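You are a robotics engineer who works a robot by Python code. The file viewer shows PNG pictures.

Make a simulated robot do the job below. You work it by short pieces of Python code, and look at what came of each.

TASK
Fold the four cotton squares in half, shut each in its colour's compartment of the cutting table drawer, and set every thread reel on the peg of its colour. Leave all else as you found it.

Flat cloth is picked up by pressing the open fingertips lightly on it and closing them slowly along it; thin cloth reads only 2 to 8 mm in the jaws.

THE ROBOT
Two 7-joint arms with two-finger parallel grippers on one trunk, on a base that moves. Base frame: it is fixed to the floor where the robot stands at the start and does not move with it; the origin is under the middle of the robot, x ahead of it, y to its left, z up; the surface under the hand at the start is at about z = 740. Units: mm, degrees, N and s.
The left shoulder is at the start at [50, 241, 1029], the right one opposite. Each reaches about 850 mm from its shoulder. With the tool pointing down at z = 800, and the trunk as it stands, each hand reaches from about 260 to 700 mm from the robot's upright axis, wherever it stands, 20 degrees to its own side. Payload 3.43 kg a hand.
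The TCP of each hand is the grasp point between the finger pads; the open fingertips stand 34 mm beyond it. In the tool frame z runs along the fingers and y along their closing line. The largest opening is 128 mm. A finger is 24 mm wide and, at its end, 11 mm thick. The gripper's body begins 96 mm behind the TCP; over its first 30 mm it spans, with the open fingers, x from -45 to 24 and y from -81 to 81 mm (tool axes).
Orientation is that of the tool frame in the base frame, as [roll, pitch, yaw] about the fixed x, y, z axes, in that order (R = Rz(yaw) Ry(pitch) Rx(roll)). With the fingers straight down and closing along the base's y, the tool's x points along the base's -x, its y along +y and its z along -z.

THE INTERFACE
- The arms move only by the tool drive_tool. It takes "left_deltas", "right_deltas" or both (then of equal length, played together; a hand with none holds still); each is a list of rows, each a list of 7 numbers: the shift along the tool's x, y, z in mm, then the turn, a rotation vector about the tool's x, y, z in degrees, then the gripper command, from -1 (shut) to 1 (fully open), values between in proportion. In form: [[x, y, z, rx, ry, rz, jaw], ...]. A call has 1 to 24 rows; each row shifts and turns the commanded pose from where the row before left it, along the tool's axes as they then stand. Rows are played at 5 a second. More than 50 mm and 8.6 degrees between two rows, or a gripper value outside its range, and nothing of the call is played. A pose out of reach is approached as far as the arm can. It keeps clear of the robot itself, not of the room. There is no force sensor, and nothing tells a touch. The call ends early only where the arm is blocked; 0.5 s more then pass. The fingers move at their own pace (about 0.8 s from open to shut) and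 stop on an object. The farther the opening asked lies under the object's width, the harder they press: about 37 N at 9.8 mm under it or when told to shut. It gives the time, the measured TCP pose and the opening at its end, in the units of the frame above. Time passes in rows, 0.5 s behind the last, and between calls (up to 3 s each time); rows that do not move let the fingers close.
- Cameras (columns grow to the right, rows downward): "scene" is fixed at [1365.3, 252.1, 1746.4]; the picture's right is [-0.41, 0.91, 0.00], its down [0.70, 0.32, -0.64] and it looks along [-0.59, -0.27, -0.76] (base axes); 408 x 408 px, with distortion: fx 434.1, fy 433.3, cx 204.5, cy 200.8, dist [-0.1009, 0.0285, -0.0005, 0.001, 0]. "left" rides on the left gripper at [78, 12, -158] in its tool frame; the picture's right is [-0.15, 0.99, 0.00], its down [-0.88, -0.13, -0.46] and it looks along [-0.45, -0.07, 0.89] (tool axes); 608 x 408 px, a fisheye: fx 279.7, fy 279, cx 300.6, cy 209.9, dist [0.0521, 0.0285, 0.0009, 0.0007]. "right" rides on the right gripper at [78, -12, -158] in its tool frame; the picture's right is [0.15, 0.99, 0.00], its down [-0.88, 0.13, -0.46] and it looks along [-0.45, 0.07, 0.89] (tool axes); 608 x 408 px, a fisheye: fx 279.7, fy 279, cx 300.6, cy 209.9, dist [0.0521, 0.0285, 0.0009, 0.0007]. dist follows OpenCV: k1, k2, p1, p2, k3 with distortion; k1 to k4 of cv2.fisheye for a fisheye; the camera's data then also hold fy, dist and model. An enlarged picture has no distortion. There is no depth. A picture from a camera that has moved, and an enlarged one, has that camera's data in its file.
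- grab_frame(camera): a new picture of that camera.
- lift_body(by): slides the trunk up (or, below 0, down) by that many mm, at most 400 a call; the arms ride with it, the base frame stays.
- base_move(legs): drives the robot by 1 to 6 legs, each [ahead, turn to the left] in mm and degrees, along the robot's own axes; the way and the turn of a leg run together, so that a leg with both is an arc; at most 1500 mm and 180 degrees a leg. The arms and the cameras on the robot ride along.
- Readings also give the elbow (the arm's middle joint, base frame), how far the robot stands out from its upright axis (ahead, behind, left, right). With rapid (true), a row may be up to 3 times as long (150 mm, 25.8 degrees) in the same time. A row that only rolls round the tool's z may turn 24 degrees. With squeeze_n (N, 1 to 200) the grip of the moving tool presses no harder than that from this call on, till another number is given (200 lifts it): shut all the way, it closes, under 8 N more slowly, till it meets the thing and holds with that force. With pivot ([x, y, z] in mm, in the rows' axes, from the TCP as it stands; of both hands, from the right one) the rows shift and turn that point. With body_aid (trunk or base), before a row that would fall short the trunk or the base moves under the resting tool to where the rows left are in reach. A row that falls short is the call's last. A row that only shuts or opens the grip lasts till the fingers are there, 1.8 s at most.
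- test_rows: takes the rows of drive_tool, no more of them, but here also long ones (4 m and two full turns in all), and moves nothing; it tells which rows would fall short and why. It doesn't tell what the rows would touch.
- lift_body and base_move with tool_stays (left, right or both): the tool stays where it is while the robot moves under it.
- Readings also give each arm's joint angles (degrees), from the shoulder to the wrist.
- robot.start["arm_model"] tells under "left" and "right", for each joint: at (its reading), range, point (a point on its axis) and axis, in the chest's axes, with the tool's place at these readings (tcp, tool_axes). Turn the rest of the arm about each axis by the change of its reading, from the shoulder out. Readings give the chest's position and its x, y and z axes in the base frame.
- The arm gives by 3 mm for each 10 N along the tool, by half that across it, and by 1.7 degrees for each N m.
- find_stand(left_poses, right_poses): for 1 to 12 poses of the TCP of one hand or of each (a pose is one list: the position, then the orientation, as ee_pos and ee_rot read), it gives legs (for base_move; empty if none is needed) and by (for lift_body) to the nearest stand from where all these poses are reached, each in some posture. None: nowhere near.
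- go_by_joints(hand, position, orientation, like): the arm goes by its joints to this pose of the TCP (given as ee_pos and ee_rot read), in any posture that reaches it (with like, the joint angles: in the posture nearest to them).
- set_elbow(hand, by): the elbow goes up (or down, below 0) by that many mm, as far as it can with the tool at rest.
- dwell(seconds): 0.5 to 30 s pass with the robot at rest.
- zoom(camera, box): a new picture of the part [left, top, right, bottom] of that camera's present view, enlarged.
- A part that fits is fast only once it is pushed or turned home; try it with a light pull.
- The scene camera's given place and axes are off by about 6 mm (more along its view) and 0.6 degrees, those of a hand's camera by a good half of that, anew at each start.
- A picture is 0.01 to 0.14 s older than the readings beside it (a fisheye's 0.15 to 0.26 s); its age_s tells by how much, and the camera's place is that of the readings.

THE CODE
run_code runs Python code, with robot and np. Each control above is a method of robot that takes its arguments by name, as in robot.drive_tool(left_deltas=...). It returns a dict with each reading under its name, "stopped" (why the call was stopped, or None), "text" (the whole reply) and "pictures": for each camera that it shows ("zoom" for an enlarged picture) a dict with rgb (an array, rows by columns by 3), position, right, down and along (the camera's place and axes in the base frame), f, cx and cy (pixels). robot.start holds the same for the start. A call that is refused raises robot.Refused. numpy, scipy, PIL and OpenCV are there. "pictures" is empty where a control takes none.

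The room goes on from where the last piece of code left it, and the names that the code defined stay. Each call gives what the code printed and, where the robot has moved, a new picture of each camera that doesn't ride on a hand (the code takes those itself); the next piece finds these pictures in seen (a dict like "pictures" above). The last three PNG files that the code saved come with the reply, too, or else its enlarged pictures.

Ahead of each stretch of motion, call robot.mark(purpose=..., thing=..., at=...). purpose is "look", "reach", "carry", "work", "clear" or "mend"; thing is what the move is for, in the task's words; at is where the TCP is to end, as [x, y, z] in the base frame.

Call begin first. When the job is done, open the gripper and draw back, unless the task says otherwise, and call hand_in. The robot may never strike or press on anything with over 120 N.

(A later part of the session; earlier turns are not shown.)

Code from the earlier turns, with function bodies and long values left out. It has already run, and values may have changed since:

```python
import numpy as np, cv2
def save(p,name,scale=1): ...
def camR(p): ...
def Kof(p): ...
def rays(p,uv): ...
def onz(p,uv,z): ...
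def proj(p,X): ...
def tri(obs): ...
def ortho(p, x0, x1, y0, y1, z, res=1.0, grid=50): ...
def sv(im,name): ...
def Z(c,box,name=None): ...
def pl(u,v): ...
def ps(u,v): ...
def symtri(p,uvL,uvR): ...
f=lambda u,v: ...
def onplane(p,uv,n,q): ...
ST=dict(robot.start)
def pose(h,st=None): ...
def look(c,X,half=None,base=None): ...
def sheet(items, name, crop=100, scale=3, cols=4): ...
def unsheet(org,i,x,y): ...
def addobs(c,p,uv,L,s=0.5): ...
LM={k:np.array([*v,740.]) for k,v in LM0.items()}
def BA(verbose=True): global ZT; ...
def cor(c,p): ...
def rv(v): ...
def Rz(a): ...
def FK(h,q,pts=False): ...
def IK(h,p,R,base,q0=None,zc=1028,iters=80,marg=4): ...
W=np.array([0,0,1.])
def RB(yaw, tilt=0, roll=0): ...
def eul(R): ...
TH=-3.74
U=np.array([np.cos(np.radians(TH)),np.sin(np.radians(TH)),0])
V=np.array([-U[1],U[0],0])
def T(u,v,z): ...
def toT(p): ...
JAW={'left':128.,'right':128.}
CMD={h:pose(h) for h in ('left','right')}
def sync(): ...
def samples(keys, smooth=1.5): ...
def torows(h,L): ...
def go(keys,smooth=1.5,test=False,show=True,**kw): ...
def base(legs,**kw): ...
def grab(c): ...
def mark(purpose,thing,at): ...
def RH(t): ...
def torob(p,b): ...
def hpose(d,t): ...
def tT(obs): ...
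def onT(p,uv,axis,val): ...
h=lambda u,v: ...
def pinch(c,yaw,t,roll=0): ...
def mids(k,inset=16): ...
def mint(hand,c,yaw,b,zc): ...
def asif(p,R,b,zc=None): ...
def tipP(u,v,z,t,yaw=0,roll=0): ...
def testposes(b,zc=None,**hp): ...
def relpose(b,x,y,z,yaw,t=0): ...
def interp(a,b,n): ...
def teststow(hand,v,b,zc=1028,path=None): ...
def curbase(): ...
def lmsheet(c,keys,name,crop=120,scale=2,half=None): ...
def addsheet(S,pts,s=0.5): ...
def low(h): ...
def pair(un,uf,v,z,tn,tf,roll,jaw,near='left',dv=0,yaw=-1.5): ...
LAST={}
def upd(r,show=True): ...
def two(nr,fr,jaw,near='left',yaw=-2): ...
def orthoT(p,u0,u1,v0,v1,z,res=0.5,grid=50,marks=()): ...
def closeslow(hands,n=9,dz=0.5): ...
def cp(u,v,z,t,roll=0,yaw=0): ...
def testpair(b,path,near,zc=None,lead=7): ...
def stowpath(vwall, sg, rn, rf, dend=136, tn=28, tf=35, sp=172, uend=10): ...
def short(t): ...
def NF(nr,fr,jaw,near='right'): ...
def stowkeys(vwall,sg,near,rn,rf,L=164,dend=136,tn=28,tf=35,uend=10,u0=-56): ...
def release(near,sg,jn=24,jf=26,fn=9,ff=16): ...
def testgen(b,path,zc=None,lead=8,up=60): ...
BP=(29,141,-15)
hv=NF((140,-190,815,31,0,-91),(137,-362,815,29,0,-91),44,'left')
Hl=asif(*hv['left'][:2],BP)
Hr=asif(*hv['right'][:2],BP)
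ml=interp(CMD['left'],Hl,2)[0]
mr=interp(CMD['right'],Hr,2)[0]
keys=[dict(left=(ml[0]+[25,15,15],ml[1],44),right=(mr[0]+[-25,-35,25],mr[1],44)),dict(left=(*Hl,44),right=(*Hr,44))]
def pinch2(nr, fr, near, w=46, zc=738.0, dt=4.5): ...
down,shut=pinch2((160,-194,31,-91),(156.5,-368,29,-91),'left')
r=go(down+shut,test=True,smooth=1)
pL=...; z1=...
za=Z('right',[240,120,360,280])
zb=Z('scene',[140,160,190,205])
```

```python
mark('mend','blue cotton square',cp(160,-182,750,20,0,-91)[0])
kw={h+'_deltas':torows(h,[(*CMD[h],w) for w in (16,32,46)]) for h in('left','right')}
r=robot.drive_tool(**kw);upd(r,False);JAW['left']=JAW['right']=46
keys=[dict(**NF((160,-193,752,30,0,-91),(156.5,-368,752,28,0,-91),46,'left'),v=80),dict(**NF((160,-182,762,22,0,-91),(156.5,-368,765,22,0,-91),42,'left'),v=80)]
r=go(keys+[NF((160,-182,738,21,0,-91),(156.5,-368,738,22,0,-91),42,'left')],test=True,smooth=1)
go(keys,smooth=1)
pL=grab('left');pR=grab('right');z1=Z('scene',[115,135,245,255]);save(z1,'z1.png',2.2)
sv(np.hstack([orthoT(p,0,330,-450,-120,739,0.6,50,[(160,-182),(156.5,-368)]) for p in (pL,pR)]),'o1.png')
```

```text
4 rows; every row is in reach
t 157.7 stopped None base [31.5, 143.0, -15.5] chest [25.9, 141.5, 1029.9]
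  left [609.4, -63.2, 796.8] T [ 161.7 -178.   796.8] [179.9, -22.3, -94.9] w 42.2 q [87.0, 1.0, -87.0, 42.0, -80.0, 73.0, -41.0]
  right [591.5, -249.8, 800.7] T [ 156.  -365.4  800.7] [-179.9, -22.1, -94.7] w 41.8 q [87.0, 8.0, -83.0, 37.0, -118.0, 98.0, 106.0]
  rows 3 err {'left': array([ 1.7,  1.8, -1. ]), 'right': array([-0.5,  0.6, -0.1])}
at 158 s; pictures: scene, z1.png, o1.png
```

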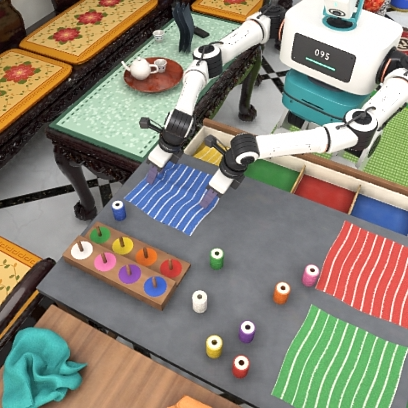

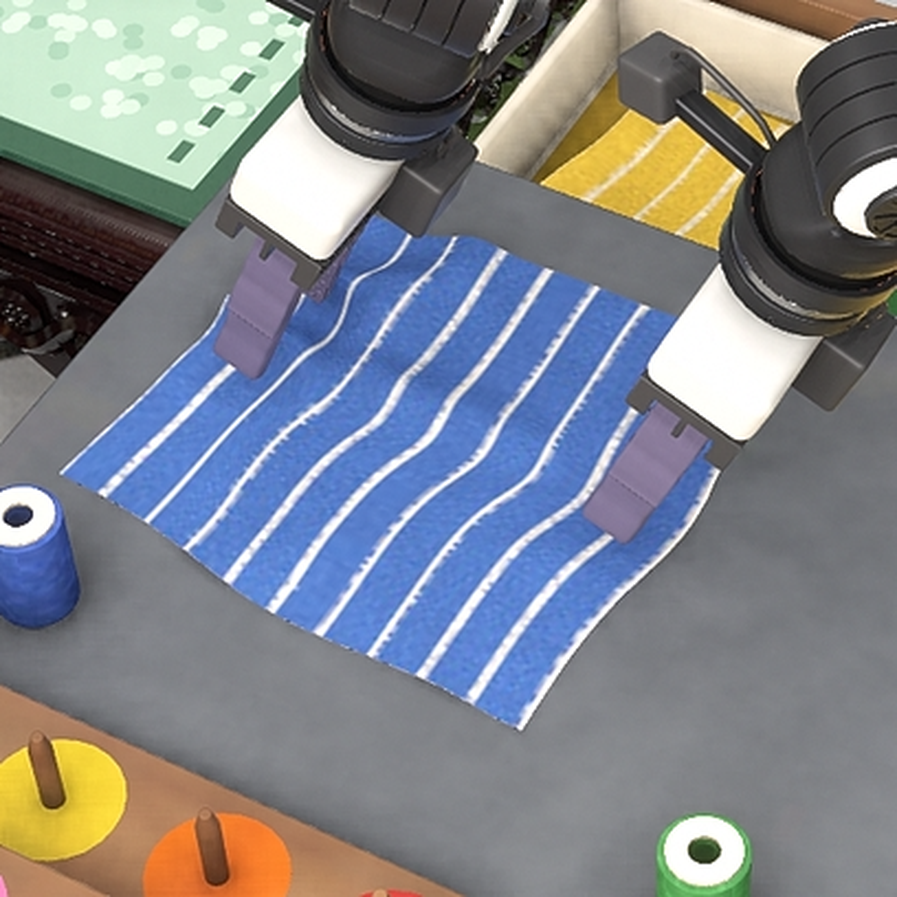

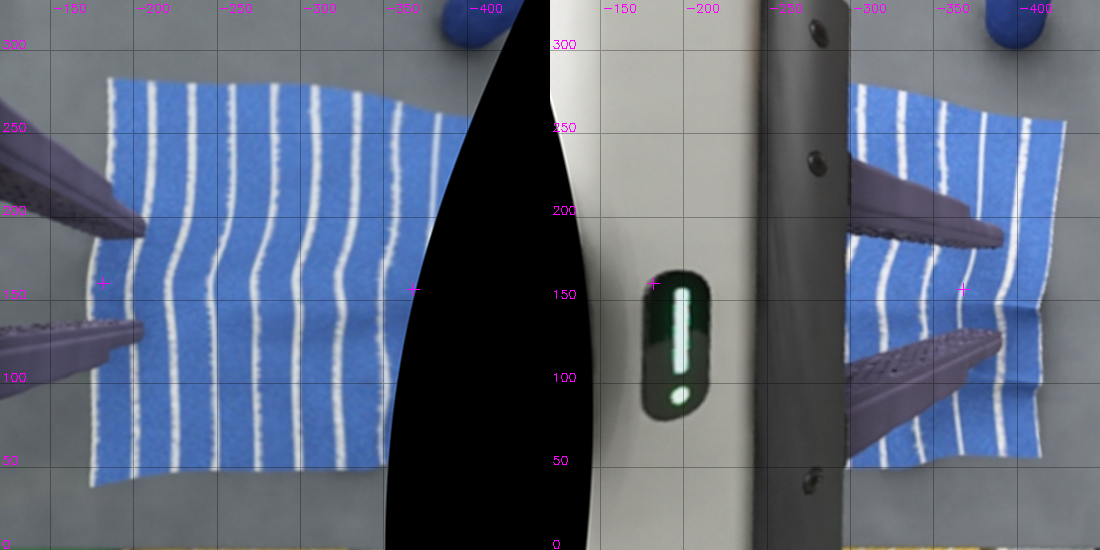

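```python
def closestep(hands,n=7):
    kw={h+'_deltas':torows(h,[(*CMD[h],JAW[h]*(1-(i+1)/n)) for i in range(n)]) for h in hands}
    r=robot.drive_tool(**kw);upd(r)
    for h in hands: JAW[h]=0
go([dict(left=(*cp(162.5,-190,750,21,0,-91),44),v=80),dict(left=(*cp(162.5,-190,738,21,0,-91),44),v=35)],smooth=1);print(low('left'))
closestep(['left']);print(low('left'))
if ST['left_gripper_width']>1.2:
    mark('work','blue cotton square',cp(162.5,-190,770,21,0,-91)[0])
    go([dict(left=(*cp(162.5,-190,768,21,0,-91),0),v=60)],smooth=1)
pL=grab('left');pR=grab('right');save(pL,'left.png',1.6);z1=Z('scene',[115,135,245,255]);save(z1,'z1.png',2.2)
sv(np.hstack([orthoT(p,0,330,-450,-120,739,0.6,50,[(156.5,-368)]) for p in (pL,pR)]),'o1.png')
```

```text
t 158.8 stopped None base [31.4, 143.0, -15.5] chest [25.4, 141.7, 1030.1]
  left [611.5, -72.8, 776.7] T [ 164.4 -187.5  776.7] [179.8, -21.1, -94.2] w 43.4 q [86.0, -3.0, -88.0, 35.0, -80.0, 72.0, -43.0]
  right [591.2, -249.7, 801.1] T [ 155.7 -365.3  801.1] [-179.8, -22.1, -94.6] w 41.8 q [87.0, 8.0, -83.0, 37.0, -118.0, 98.0, 106.0]
  rows 4 err {'left': array([1.9, 1. , 2.8])}
740.8398097742077
t 162.6 stopped None base [31.5, 143.0, -15.5] chest [25.5, 141.6, 1029.9]
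  left [611.0, -73.3, 776.7] T [ 163.9 -188.   776.7] [-179.9, -21.4, -94.5] w 1.9 q [86.0, -3.0, -88.0, 36.0, -80.0, 72.0, -43.0]
  right [591.2, -249.8, 800.9] T [ 155.7 -365.4  800.9] [-179.9, -22.1, -94.6] w 41.8 q [87.0, 8.0, -83.0, 37.0, -118.0, 98.0, 106.0]
740.8480674554687
t 163.7 stopped None base [31.5, 143.0, -15.5] chest [25.8, 141.5, 1029.9]
  left [608.6, -71.9, 804.2] T [ 161.4 -186.8  804.2] [-180.0, -21.2, -94.5] w 1.9 q [88.0, -2.0, -87.0, 37.0, -80.0, 74.0, -42.0]
  right [591.5, -250.0, 800.7] T [ 156.  -365.6  800.7] [-179.9, -22.1, -94.6] w 41.8 q [87.0, 8.0, -83.0, 37.0, -118.0, 98.0, 106.0]
  rows 4 err {'left': array([-1. ,  1.9,  0.3])}
at 164 s; pictures: scene, left.png, z1.png, o1.png
```

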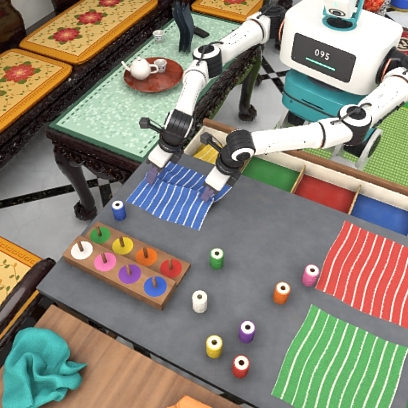

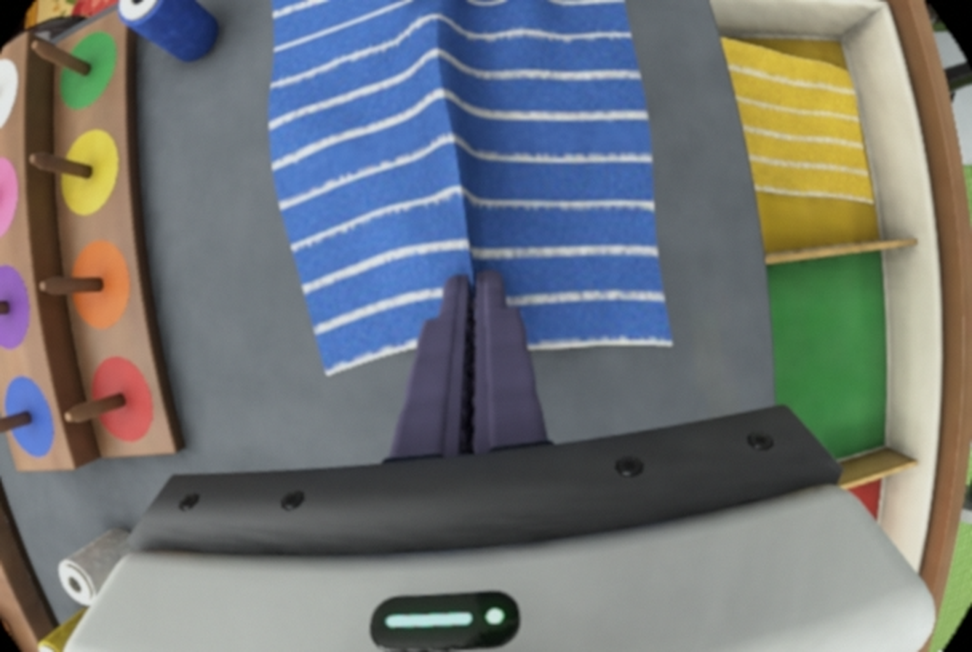

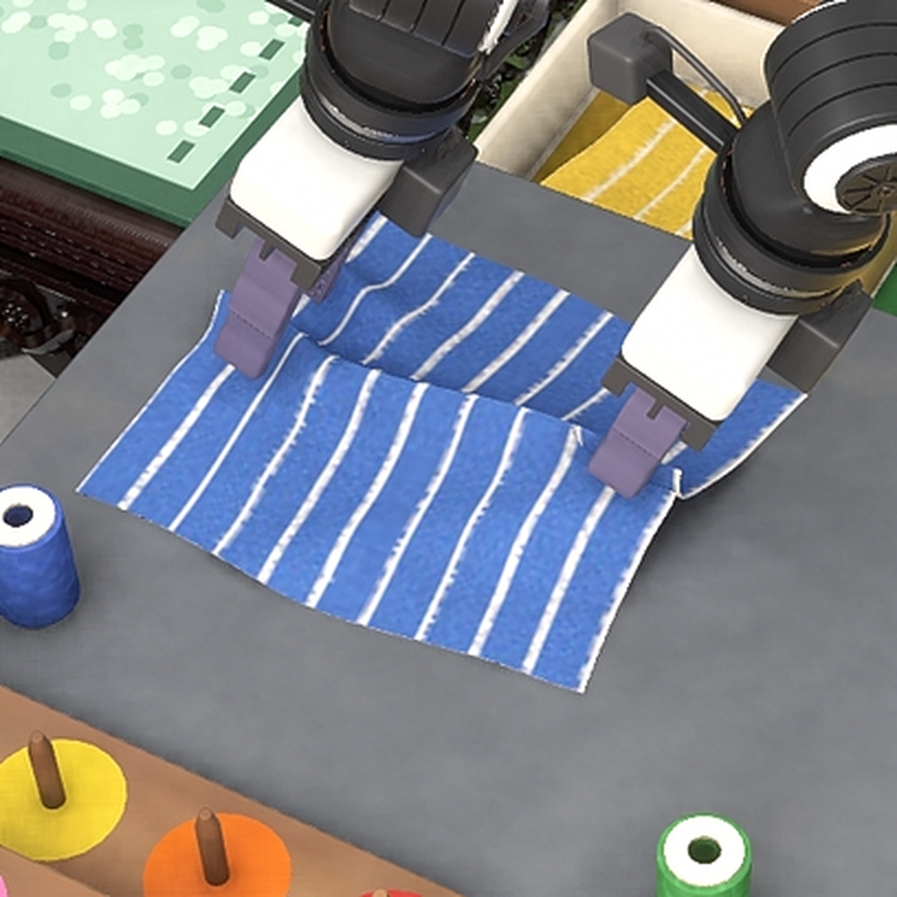

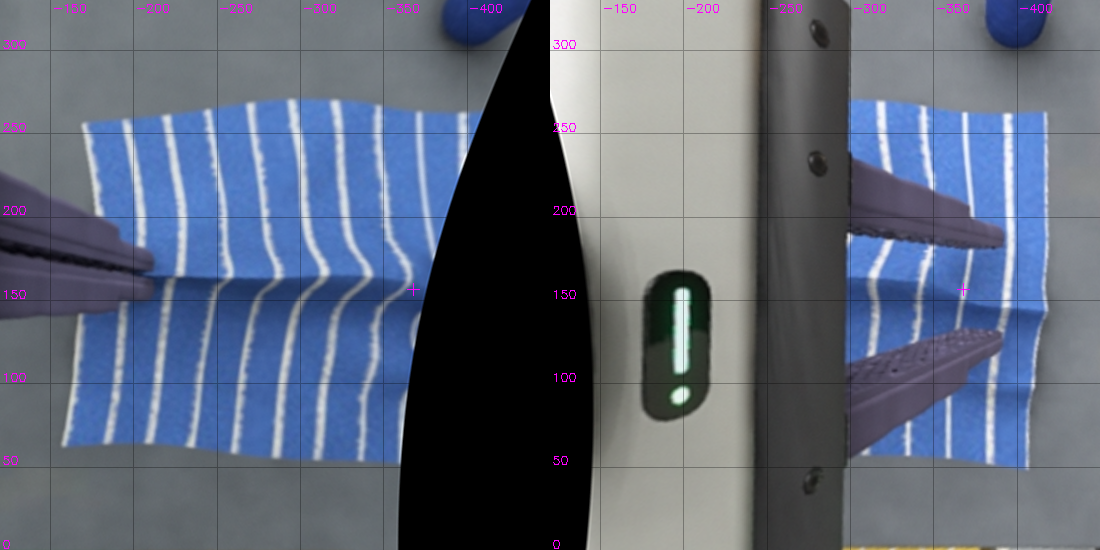

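```python
mark('reach','blue cotton square',cp(154,-364,738,23,0,-92)[0])
go([dict(right=(*cp(154,-364,750,23,0,-92),44),v=60),dict(right=(*cp(154,-364,738.3,23,0,-92),44),v=35)],smooth=1);print(low('right'))
closestep(['right']);print(low('right'))
pL=grab('left');pR=grab('right');save(Z('right',[200,110,400,290]),'right.png',1.3);z1=Z('scene',[125,145,225,245]);save(z1,'z1.png',2.2)
sv(np.hstack([orthoT(p,0,330,-450,-120,739,0.6,50) for p in (pL,pR)]),'o1.png')
```

```text
t 165.4 stopped None base [31.5, 143.0, -15.5] chest [25.4, 141.7, 1029.9]
  left [608.4, -71.6, 803.8] T [ 161.2 -186.5  803.8] [-179.9, -21.2, -94.5] w 1.9 q [88.0, -2.0, -87.0, 37.0, -80.0, 74.0, -42.0]
  right [588.6, -245.3, 775.2] T [ 152.8 -361.1  775.2] [-179.8, -23.1, -95.7] w 43.2 q [84.0, 7.0, -84.0, 37.0, -119.0, 96.0, 108.0]
  rows 4 err {'right': array([-1.3,  0.3,  1.1])}
739.4143827816093
t 169.3 stopped None base [31.5, 143.0, -15.5] chest [25.5, 141.8, 1029.9]
  left [608.5, -71.6, 803.9] T [ 161.3 -186.5  803.9] [-179.9, -21.2, -94.5] w 1.9 q [88.0, -2.0, -87.0, 37.0, -80.0, 74.0, -42.0]
  right [588.9, -245.3, 775.2] T [ 153.1 -361.1  775.2] [-179.8, -23.1, -95.9] w 1.9 q [84.0, 7.0, -84.0, 37.0, -119.0, 96.0, 109.0]
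739.4143827816093
at 169 s; pictures: scene, right.png, z1.png, o1.png
```

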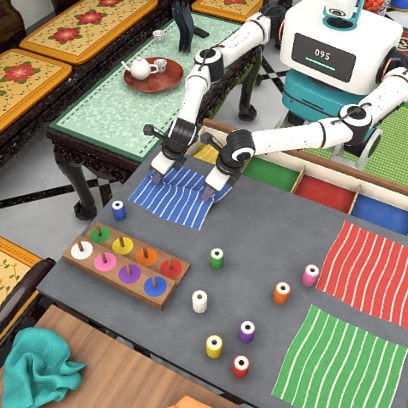

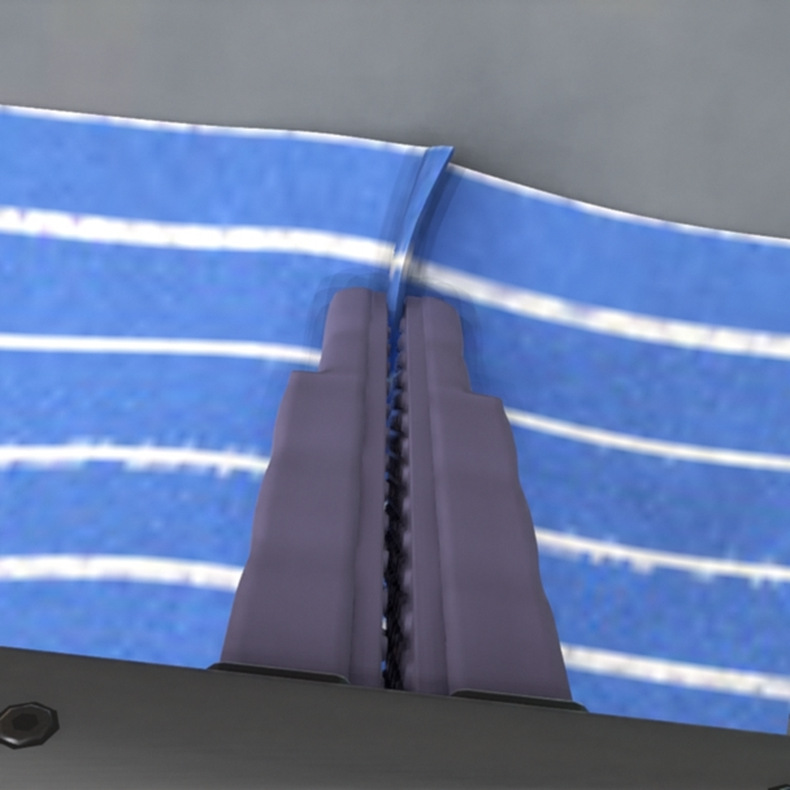

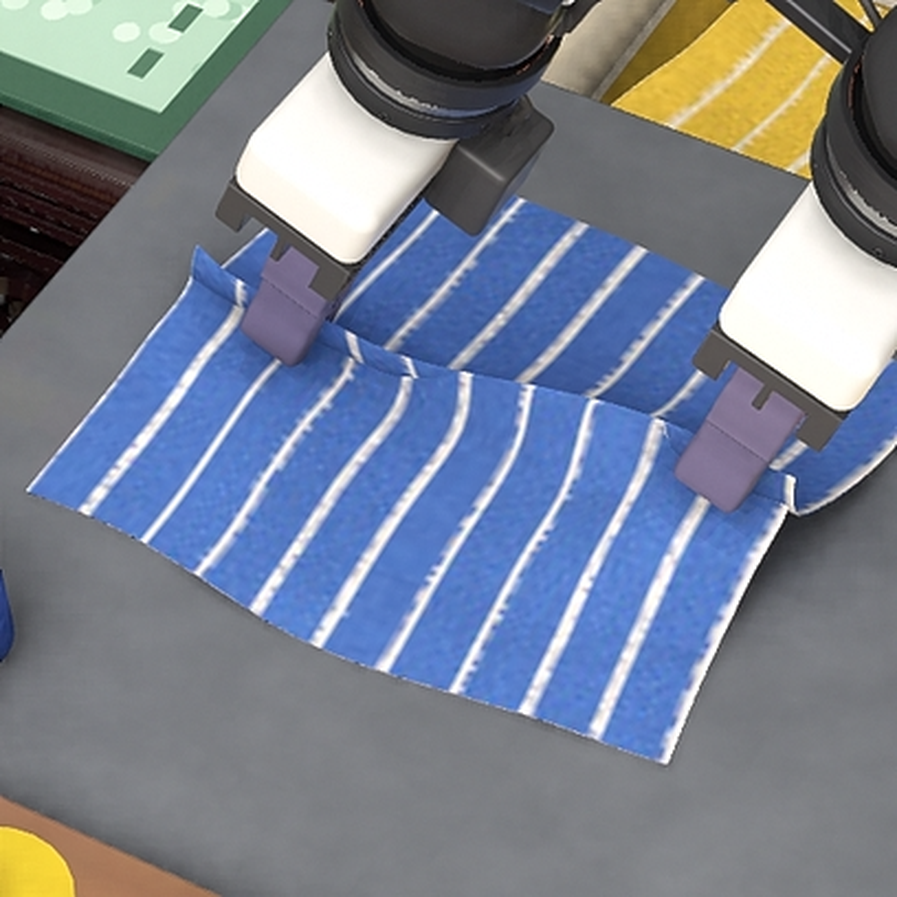

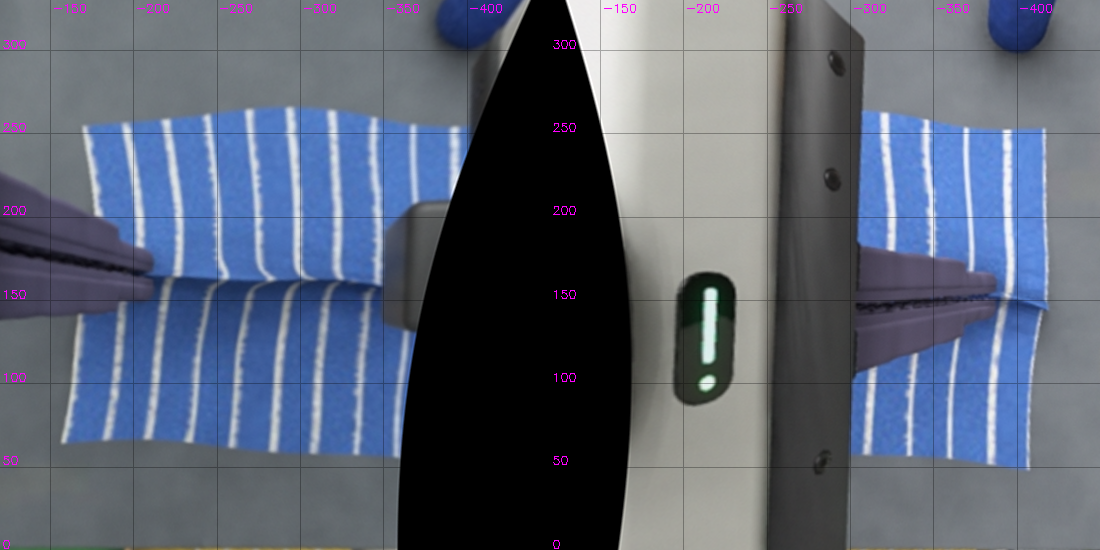

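```python
def pairpose(c,yaw,L,tn,tf,rn,rf,near,jaw=0,dz=0):
    # c: world point midway between the pinches; yaw: world direction near->far
    d=Rz(yaw)@[1,0,0];far='left' if near=='right' else 'right';c=np.array(c,float)
    return {near:(*pinch(c-d*L/2+W*dz/2,yaw,tn,rn),jaw),far:(*pinch(c+d*L/2-W*dz/2,yaw,tf,rf),jaw)}
BS=(-34,135,29)
K=stowkeys(198,1,'left',-8,9,L=173,uend=13,tn=24,tf=37,u0=-62)
print('stow',testgen(BS,K))
cb,cz=curbase()
c0=T(157,-277,0);y0=TH-92.3
c1=asif(T(-125,140,0),np.eye(3),BS)[0];y1=TH+cb[2]-BS[2]
keys=[dict(**pairpose(c0+W*790+V*2,y0,174,21,23,0,0,'left',dz=18),v=110),dict(**pairpose(c0+W*868-U*15+V*8,y0+2,173,22,23,0,0,'left'),v=130)]
for s in (.33,.66,1): keys.append(pairpose(c0+(c1-c0)*s+W*872,y0+(y1-y0)*s,173,22,24,-4*s,5*s,'left'))
r=go(keys,test=True)
if 'every row' in r['text']:
    mark('work','blue cotton square',keys[1]['right'][0])
    go(keys)
    pL=grab('left');save(pL,'left.png',1.3);pR=grab('right');save(pR,'right.png',1.3)
    z1=Z('scene',[175,95,305,225]);save(z1,'z1.png',2)
```

```text
stow right : row 4, 5, 6, 7, 9, 12, 13, 14, 15, 16 (row 4: the arm would meet the other arm
14 rows; every row is in reach
t 173.2 stopped None base [31.5, 143.0, -15.5] chest [27.2, 140.3, 1030.1]
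  left [335.9, 44.7, 907.5] T [-118.3  -88.2  907.5] [175.6, -22.0, -46.5] w 2.0 q [112.0, 23.0, -87.0, 129.0, -88.0, 76.0, 77.0]
  right [445.3, -87.7, 906.0] T [  -0.5 -213.2  906. ] [-174.2, -23.8, -50.5] w 1.9 q [104.0, 28.0, -88.0, 112.0, -99.0, 99.0, 116.0]
  rows 14 err {'left': array([ 1.1,  1.3, -0.2]), 'right': array([ 0. ,  0.6, -1.6])}
at 174 s; pictures: scene, left.png, right.png, z1.png
```

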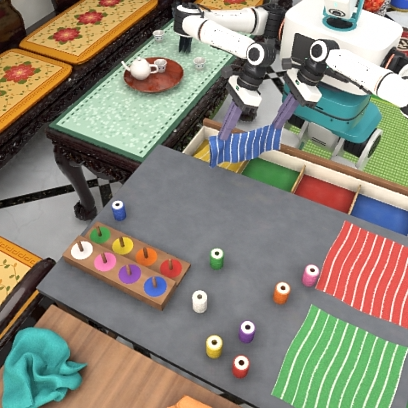

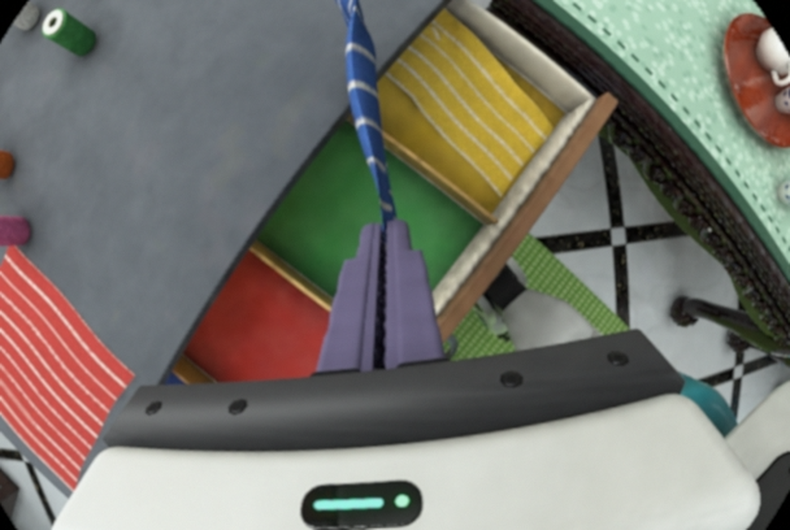

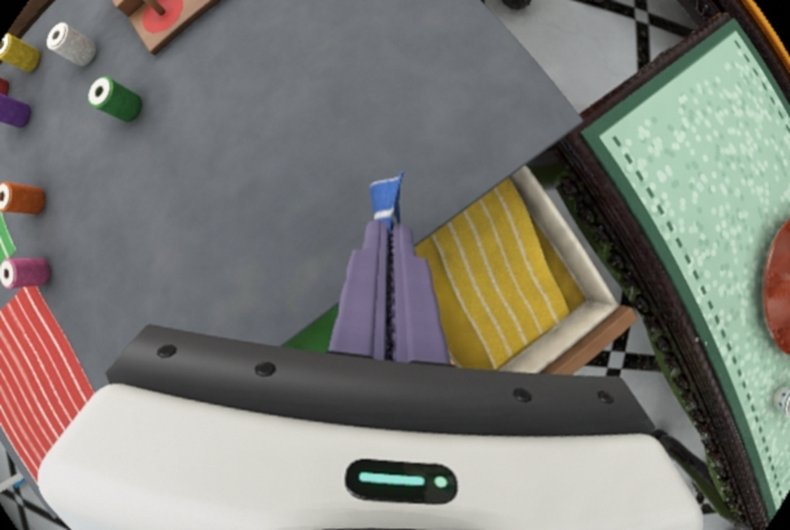

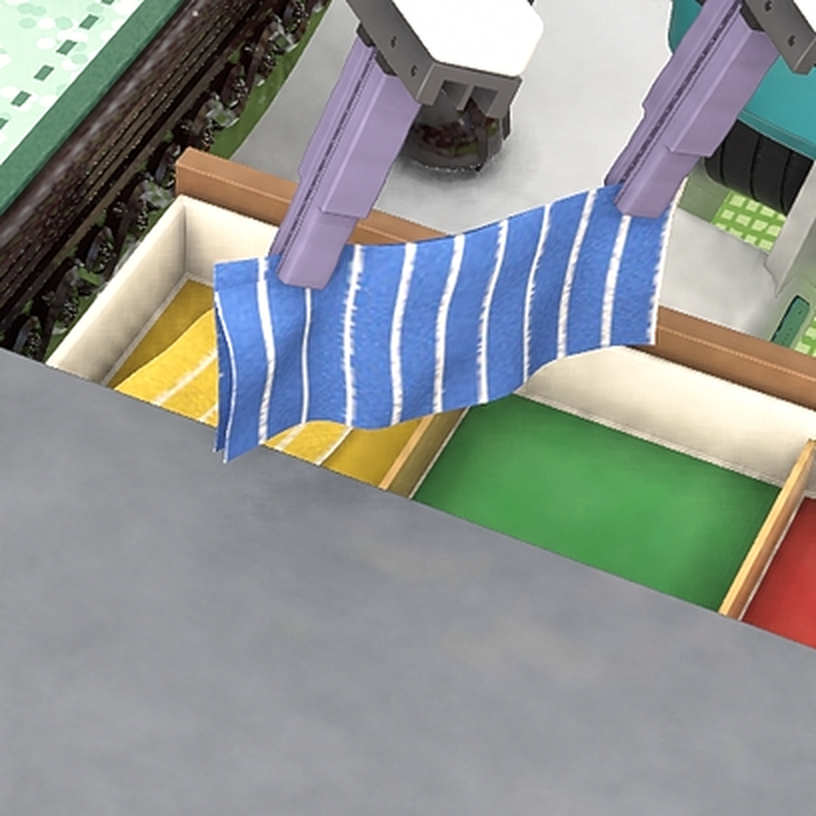

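```python
for b in ((-34,135,29),(-34,135,32),(-45,130,30)):
  for rn,rf in ((-8,9),(-10,11)):
    K=stowkeys(198,1,'left',rn,rf,L=173,uend=13,tn=25,tf=37,u0=-62)
    print(b,rn,rf,testgen(b,K,lead=2,up=0))
```

```text
(-34, 135, 29) -8 9 right : row 9 (row 9: the arm would meet the other arm
(-34, 135, 29) -10 11 ok
(-34, 135, 32) -8 9 right : row 9 (row 9: the arm would meet the other arm
(-34, 135, 32) -10 11 ok
(-45, 130, 30) -8 9 right : row 9, 10 (row 9: the arm would meet the other arm
(-45, 130, 30) -10 11 ok
at 174 s; pictures: scene
```

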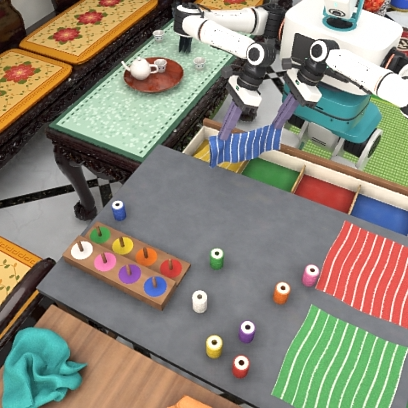

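```python
K=stowkeys(198,1,'left',-10,11,L=173,uend=13,tn=25,tf=37,u0=-62)
mark('carry','folded blue cotton square',K[-1]['right'][0])
base([[-64,45]])
K=K[1:]
r=go(K,test=True)
if 'every row' in r['text']:
    go(K)
    pL=grab('left');save(pL,'left.png',1.6);pR=grab('right');save(pR,'right.png',1.6)
    z1=Z('scene',[308,150,408,250]);save(z1,'z1.png',2.2)
```

```text
t 176.1 stopped None base [-34.4, 133.1, 30.6] chest [-33.2, 134.6, 1030.4]
  left [249.6, 288.7, 906.5] T [-220.3  149.6  906.5] [175.6, -21.9, -0.2] w 2.0 q [112.0, 23.0, -87.0, 129.0, -88.0, 77.0, 78.0]
  right [421.5, 274.5, 906.9] T [-47.9 146.7 906.9] [-174.3, -23.9, -4.5] w 1.9 q [104.0, 28.0, -88.0, 112.0, -99.0, 99.0, 116.0]
24 rows; every row is in reach
t 181.5 stopped None base [-34.5, 133.1, 30.6] chest [-35.6, 134.5, 1032.1]
  left [318.4, 475.3, 687.8] T [-163.8  340.3  687.8] [169.0, -24.6, 1.0] w 2.0 q [82.0, 46.0, -106.0, 108.0, -108.0, 45.0, 36.0]
  right [482.7, 451.3, 680.9] T [  1.7 327.1 680.9] [-166.4, -35.9, -12.1] w 1.9 q [79.0, -5.0, -107.0, 62.0, -132.0, 74.0, 120.0]
  rows 24 err {'left': array([0.1, 0.1, 1.7]), 'right': array([-0.1, -0.4, -1.5])}
at 182 s; pictures: scene, left.png, right.png, z1.png
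```

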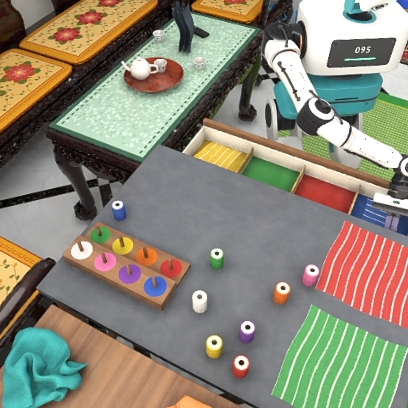

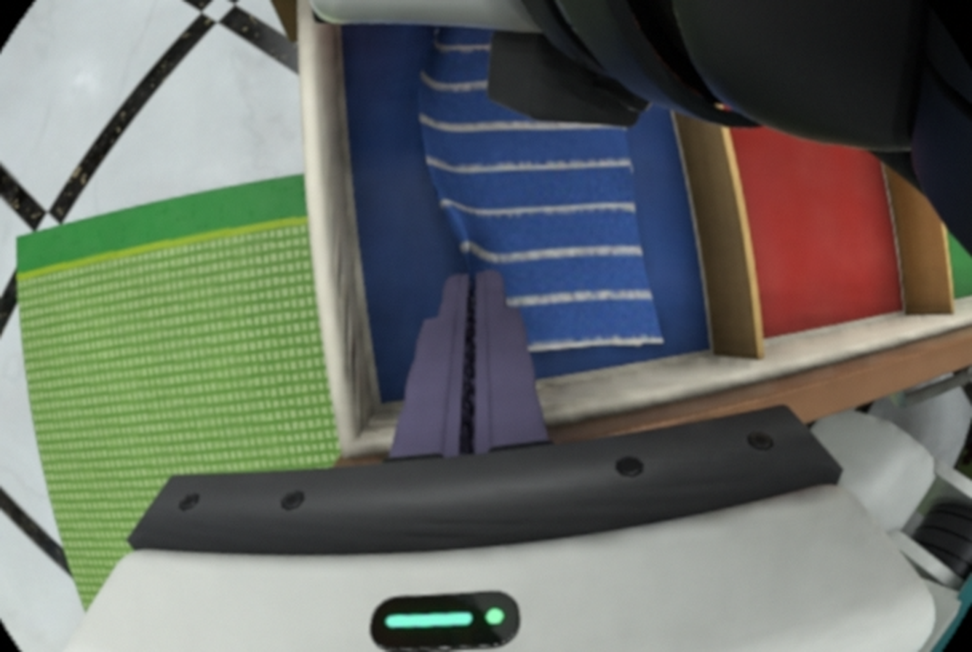

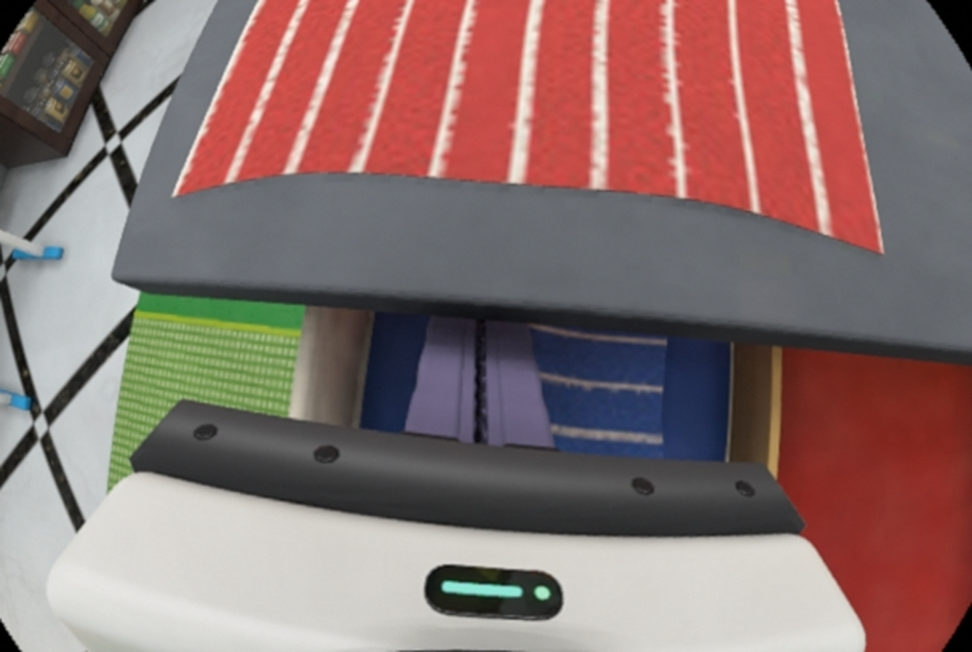

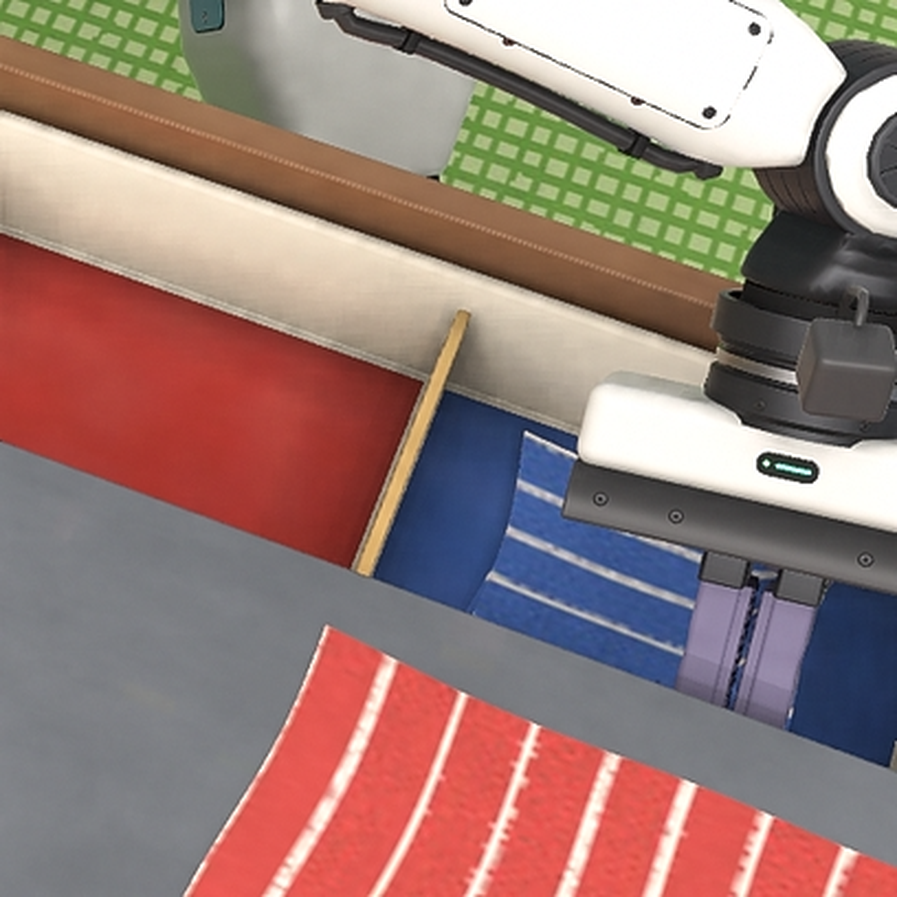

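```python
K2=release('left',1,jn=24,jf=26,fn=9,ff=18)
K2.append(dict(left=(*cp(-190,325,750,30,-7,0),40),right=(*cp(-30,280,780,32,9,0),44),v=140))
r=go(K2,test=True,smooth=1)
if 'every row' in r['text']:
    mark('clear','folded blue cotton square',K2[-1]['right'][0])
    go(K2,smooth=1)
    pL=grab('left');pR=grab('right');save(pR,'right.png',1.3)
    zb=Z('left',[200,10,420,230],'zb.png')
    sv(orthoT(cor('left',zb),-220,120,170,420,640),'o1.png')
```

```text
12 rows; every row is in reach
t 186.2 stopped None base [-34.5, 133.1, 30.6] chest [-35.5, 134.5, 1032.5]
  left [284.2, 466.8, 785.9] T [-197.4  329.6  785.9] [171.9, -29.8, 0.4] w 40.3 q [93.0, 55.0, -102.0, 126.0, -110.0, 53.0, 44.0]
  right [439.2, 400.0, 814.4] T [-38.4 273.1 814.4] [-169.7, -31.4, -9.2] w 44.5 q [93.0, 7.0, -97.0, 89.0, -119.0, 91.0, 120.0]
  rows 12 err {'left': array([-0.4,  0.4,  1. ]), 'right': array([-0.2, -1.4, -0.1])}
at 186 s; pictures: scene, right.png, zb.png, o1.png
```

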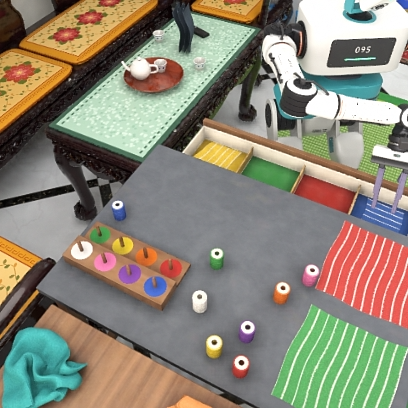

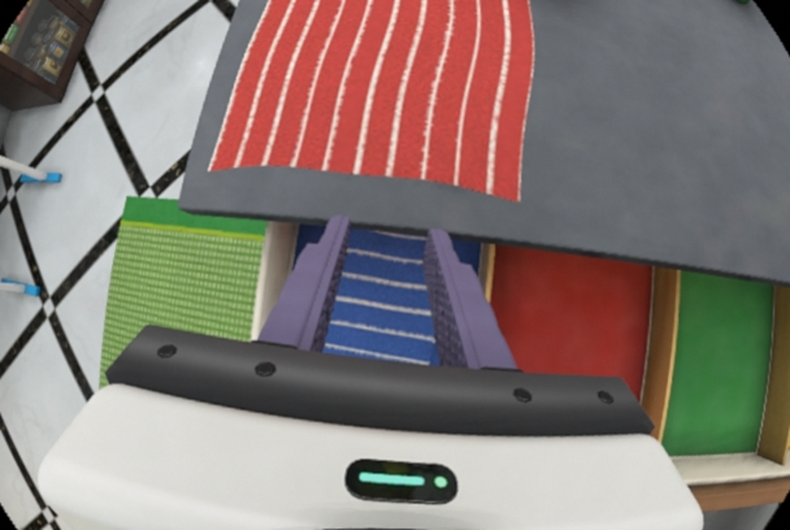

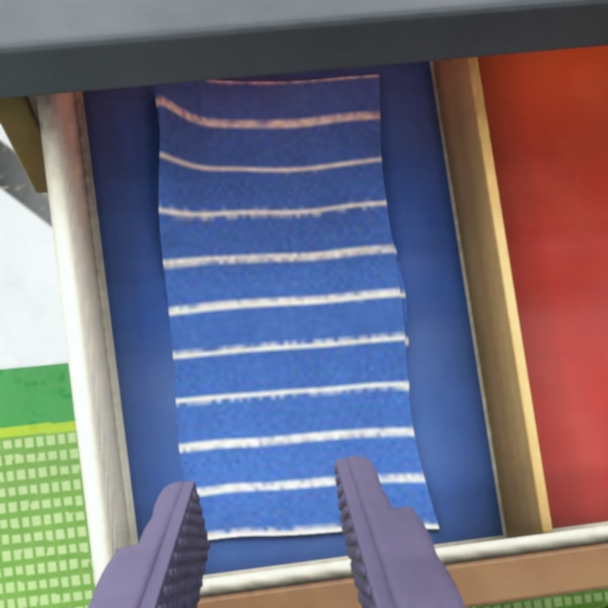

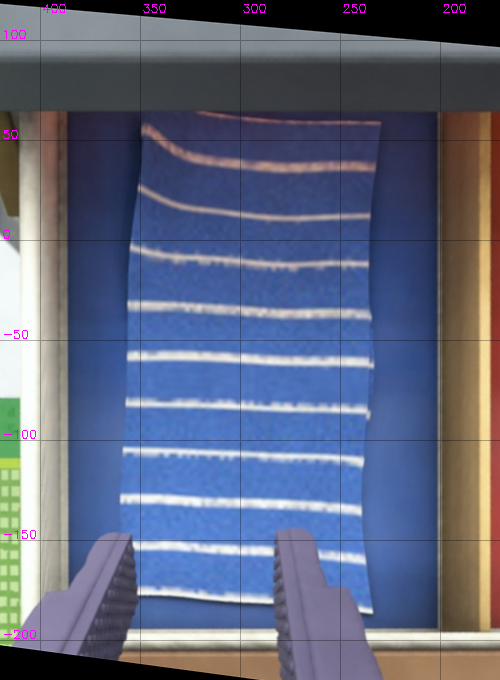

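```python
print([ (k,toT(LM[k])) for k in('rNL','rNR','rFL','rFR','gNL','gNR','gFR')])
zs=Z('scene',[300,205,408,340]);sv(orthoT(cor('scene',zs),0,330,170,460,739,0.4,50),'o1.png')
def arc(b,ahead,turn):
    th=np.radians(turn);ch=ahead if abs(th)<1e-6 else ahead*np.sin(th/2)/(th/2);a=np.radians(b[2]+turn/2)
    return np.array([b[0]+ch*np.cos(a),b[1]+ch*np.sin(a),b[2]+turn])
b0=np.array([-34.5,133.5,30.6])
for a,t in ((75,2),(90,2),(90,5),(100,0)):
    b=arc(b0,a,t);print('pick',a,t,b,testgen(b,[NF((52,315,z,22,0,-1.2),(236,311,z,23,0,-1.2),44,'left') for z in (800,738,800)]+[NF((15,290,870,22,0,-1.2),(195,286,870,23,0,-1.2),44,'left')],lead=6,up=30))
bp=arc(b0,90,2)
for sg,vw in ((1,3),(-1,192)):
  for a,t in ((-160,-25),(-190,-20),(-190,-10),(-220,-20),(-140,-10),(-140,0)):
    b=arc(bp,a,t);K=stowkeys(vw,sg,'left',-10,11,L=177,uend=13,tn=25,tf=37,u0=-62)
    print(sg,a,t,b,testgen(b,K[1:],lead=6,up=60))
```

```text
[('rNL', array([ 30.9, 440.2, 738.8])), ('rNR', array([ 27.1, 191.3, 738.6])), ('rFL', array([285.2, 435.7, 738.8])), ('rFR', array([280.3, 185.3, 738.7])), ('gNL', array([332.1, 442.6, 738.9])), ('gNR', array([328.3, 192. , 738.7])), ('gFR', array([581.4, 185.7, 738.7]))]
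pick 75 2 [ 29.4 172.8  32.6] ok
pick 90 2 [ 42.2 180.7  32.6] ok
pick 90 5 [ 40.9 182.6  35.6] ok
pick 100 0 [ 51.6 184.4  30.6] ok
1 -160 -25 [-106.9  126.1    7.6] ok
1 -190 -20 [-132.4  108.    12.6] ok
1 -190 -10 [-126.    92.7   22.6] ok
1 -220 -20 [-159.9   96.5   12.6] ok
1 -140 -10 [-81.8 115.9  22.6] ok
1 -140 0 [-75.8 105.2  32.6] ok
-1 -160 -25 [-106.9  126.1    7.6] right : row 7 (row 7: the arm would meet the robot's body
-1 -190 -20 [-132.4  108.    12.6] ok
-1 -190 -10 [-126.    92.7   22.6] ok
-1 -220 -20 [-159.9   96.5   12.6] right : row 7 (row 7: the arm would meet the robot's body
-1 -140 -10 [-81.8 115.9  22.6] ok
-1 -140 0 [-75.8 105.2  32.6] ok
at 186 s; pictures: scene, o1.png
```

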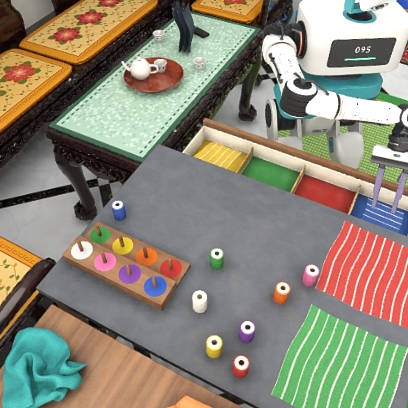

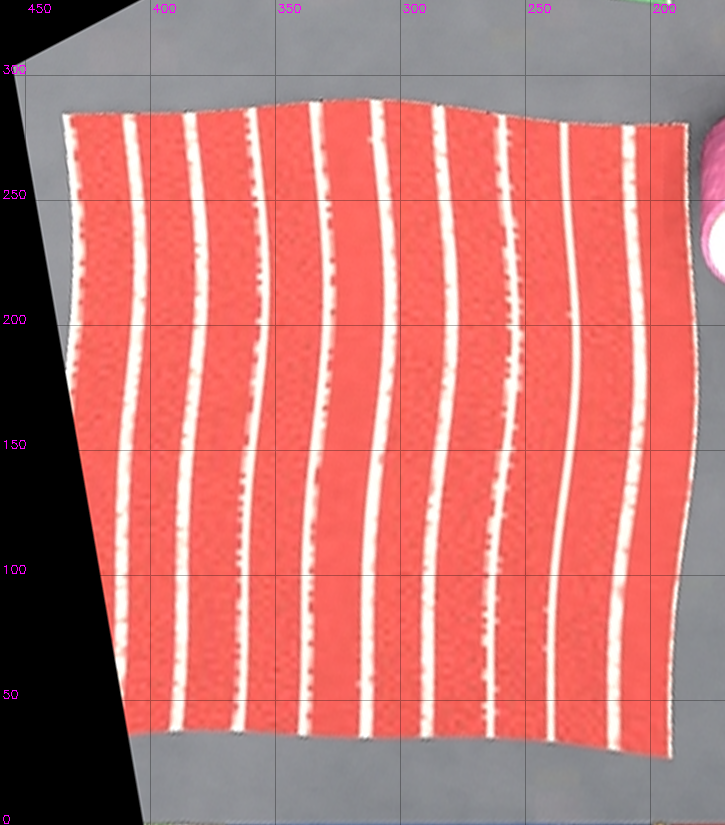

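```python
BP=arc(b0,88,2)
hv=NF((40,314,800,22,0,-2),(222,306,800,23,0,-2),44,'left')
Hl=asif(*hv['left'][:2],BP);Hr=asif(*hv['right'][:2],BP)
keys=[dict(left=(CMD['left'][0]+[30,-15,35],CMD['left'][1],44),right=(CMD['right'][0]+[40,-5,18],CMD['right'][1],44)),dict(left=(*Hl,44),right=(*Hr,44))]
r=go(keys,test=True)
if 'every row' in r['text']:
    mark('reach','red cotton square',cp(52,315.5,740,22,0,-2)[0])
    go(keys,show=False);base([[88,2]])
    pL=grab('left');pR=grab('right');save(pR,'right.png',1.3)
    sv(np.hstack([orthoT(p,0,330,150,470,739,0.6,50,[(52,315.5),(235,307.5)]) for p in (pL,pR)]),'o1.png')
```

```text
7 rows; every row is in reach
t 193.7 stopped stopped in leg 1: the robot was blocked; the commanded pose is now the measured one base [18.0, 163.9, 31.8] chest [16.6, 163.7, 1030.3]
  left [496.0, 413.7, 836.0] T [ 17.4 290.5 836. ] [180.0, -21.9, -6.7] w 43.4 q [99.0, 13.0, -98.0, 84.0, -93.0, 67.0, 35.0]
  right [675.5, 388.5, 833.7] T [198.2 277.  833.7] [180.0, -23.1, -6.5] w 44.5 q [94.0, 9.0, -94.0, 47.0, -107.0, 85.0, 78.0]
at 194 s; pictures: scene, right.png, o1.png
```

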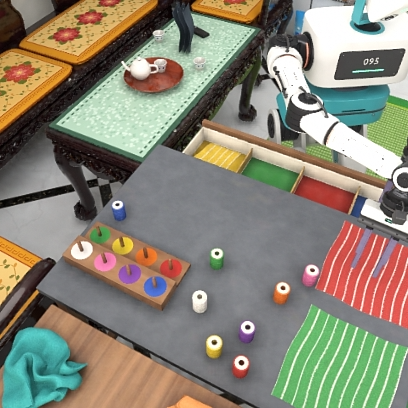

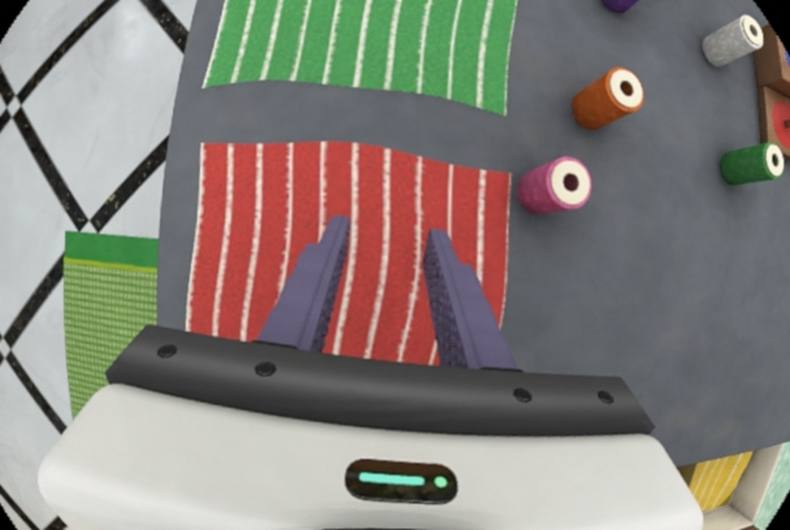

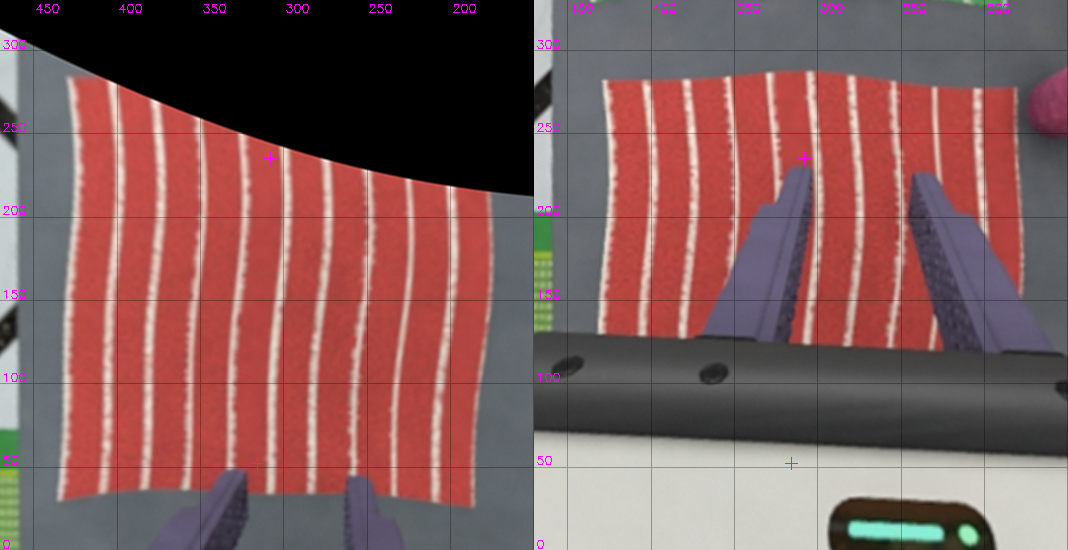

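```python
print(LAST['r']['text'][:600])
z1=Z('scene',[250,70,408,228]);save(z1,'z1.png',2.4)
z2=Z('scene',[178,105,278,205]);save(z2,'z2.png',2.2)
save(pL,'left.png',1.6)
```

```text
taken
at 194 s; pictures: z1.png, z2.png, left.png
```

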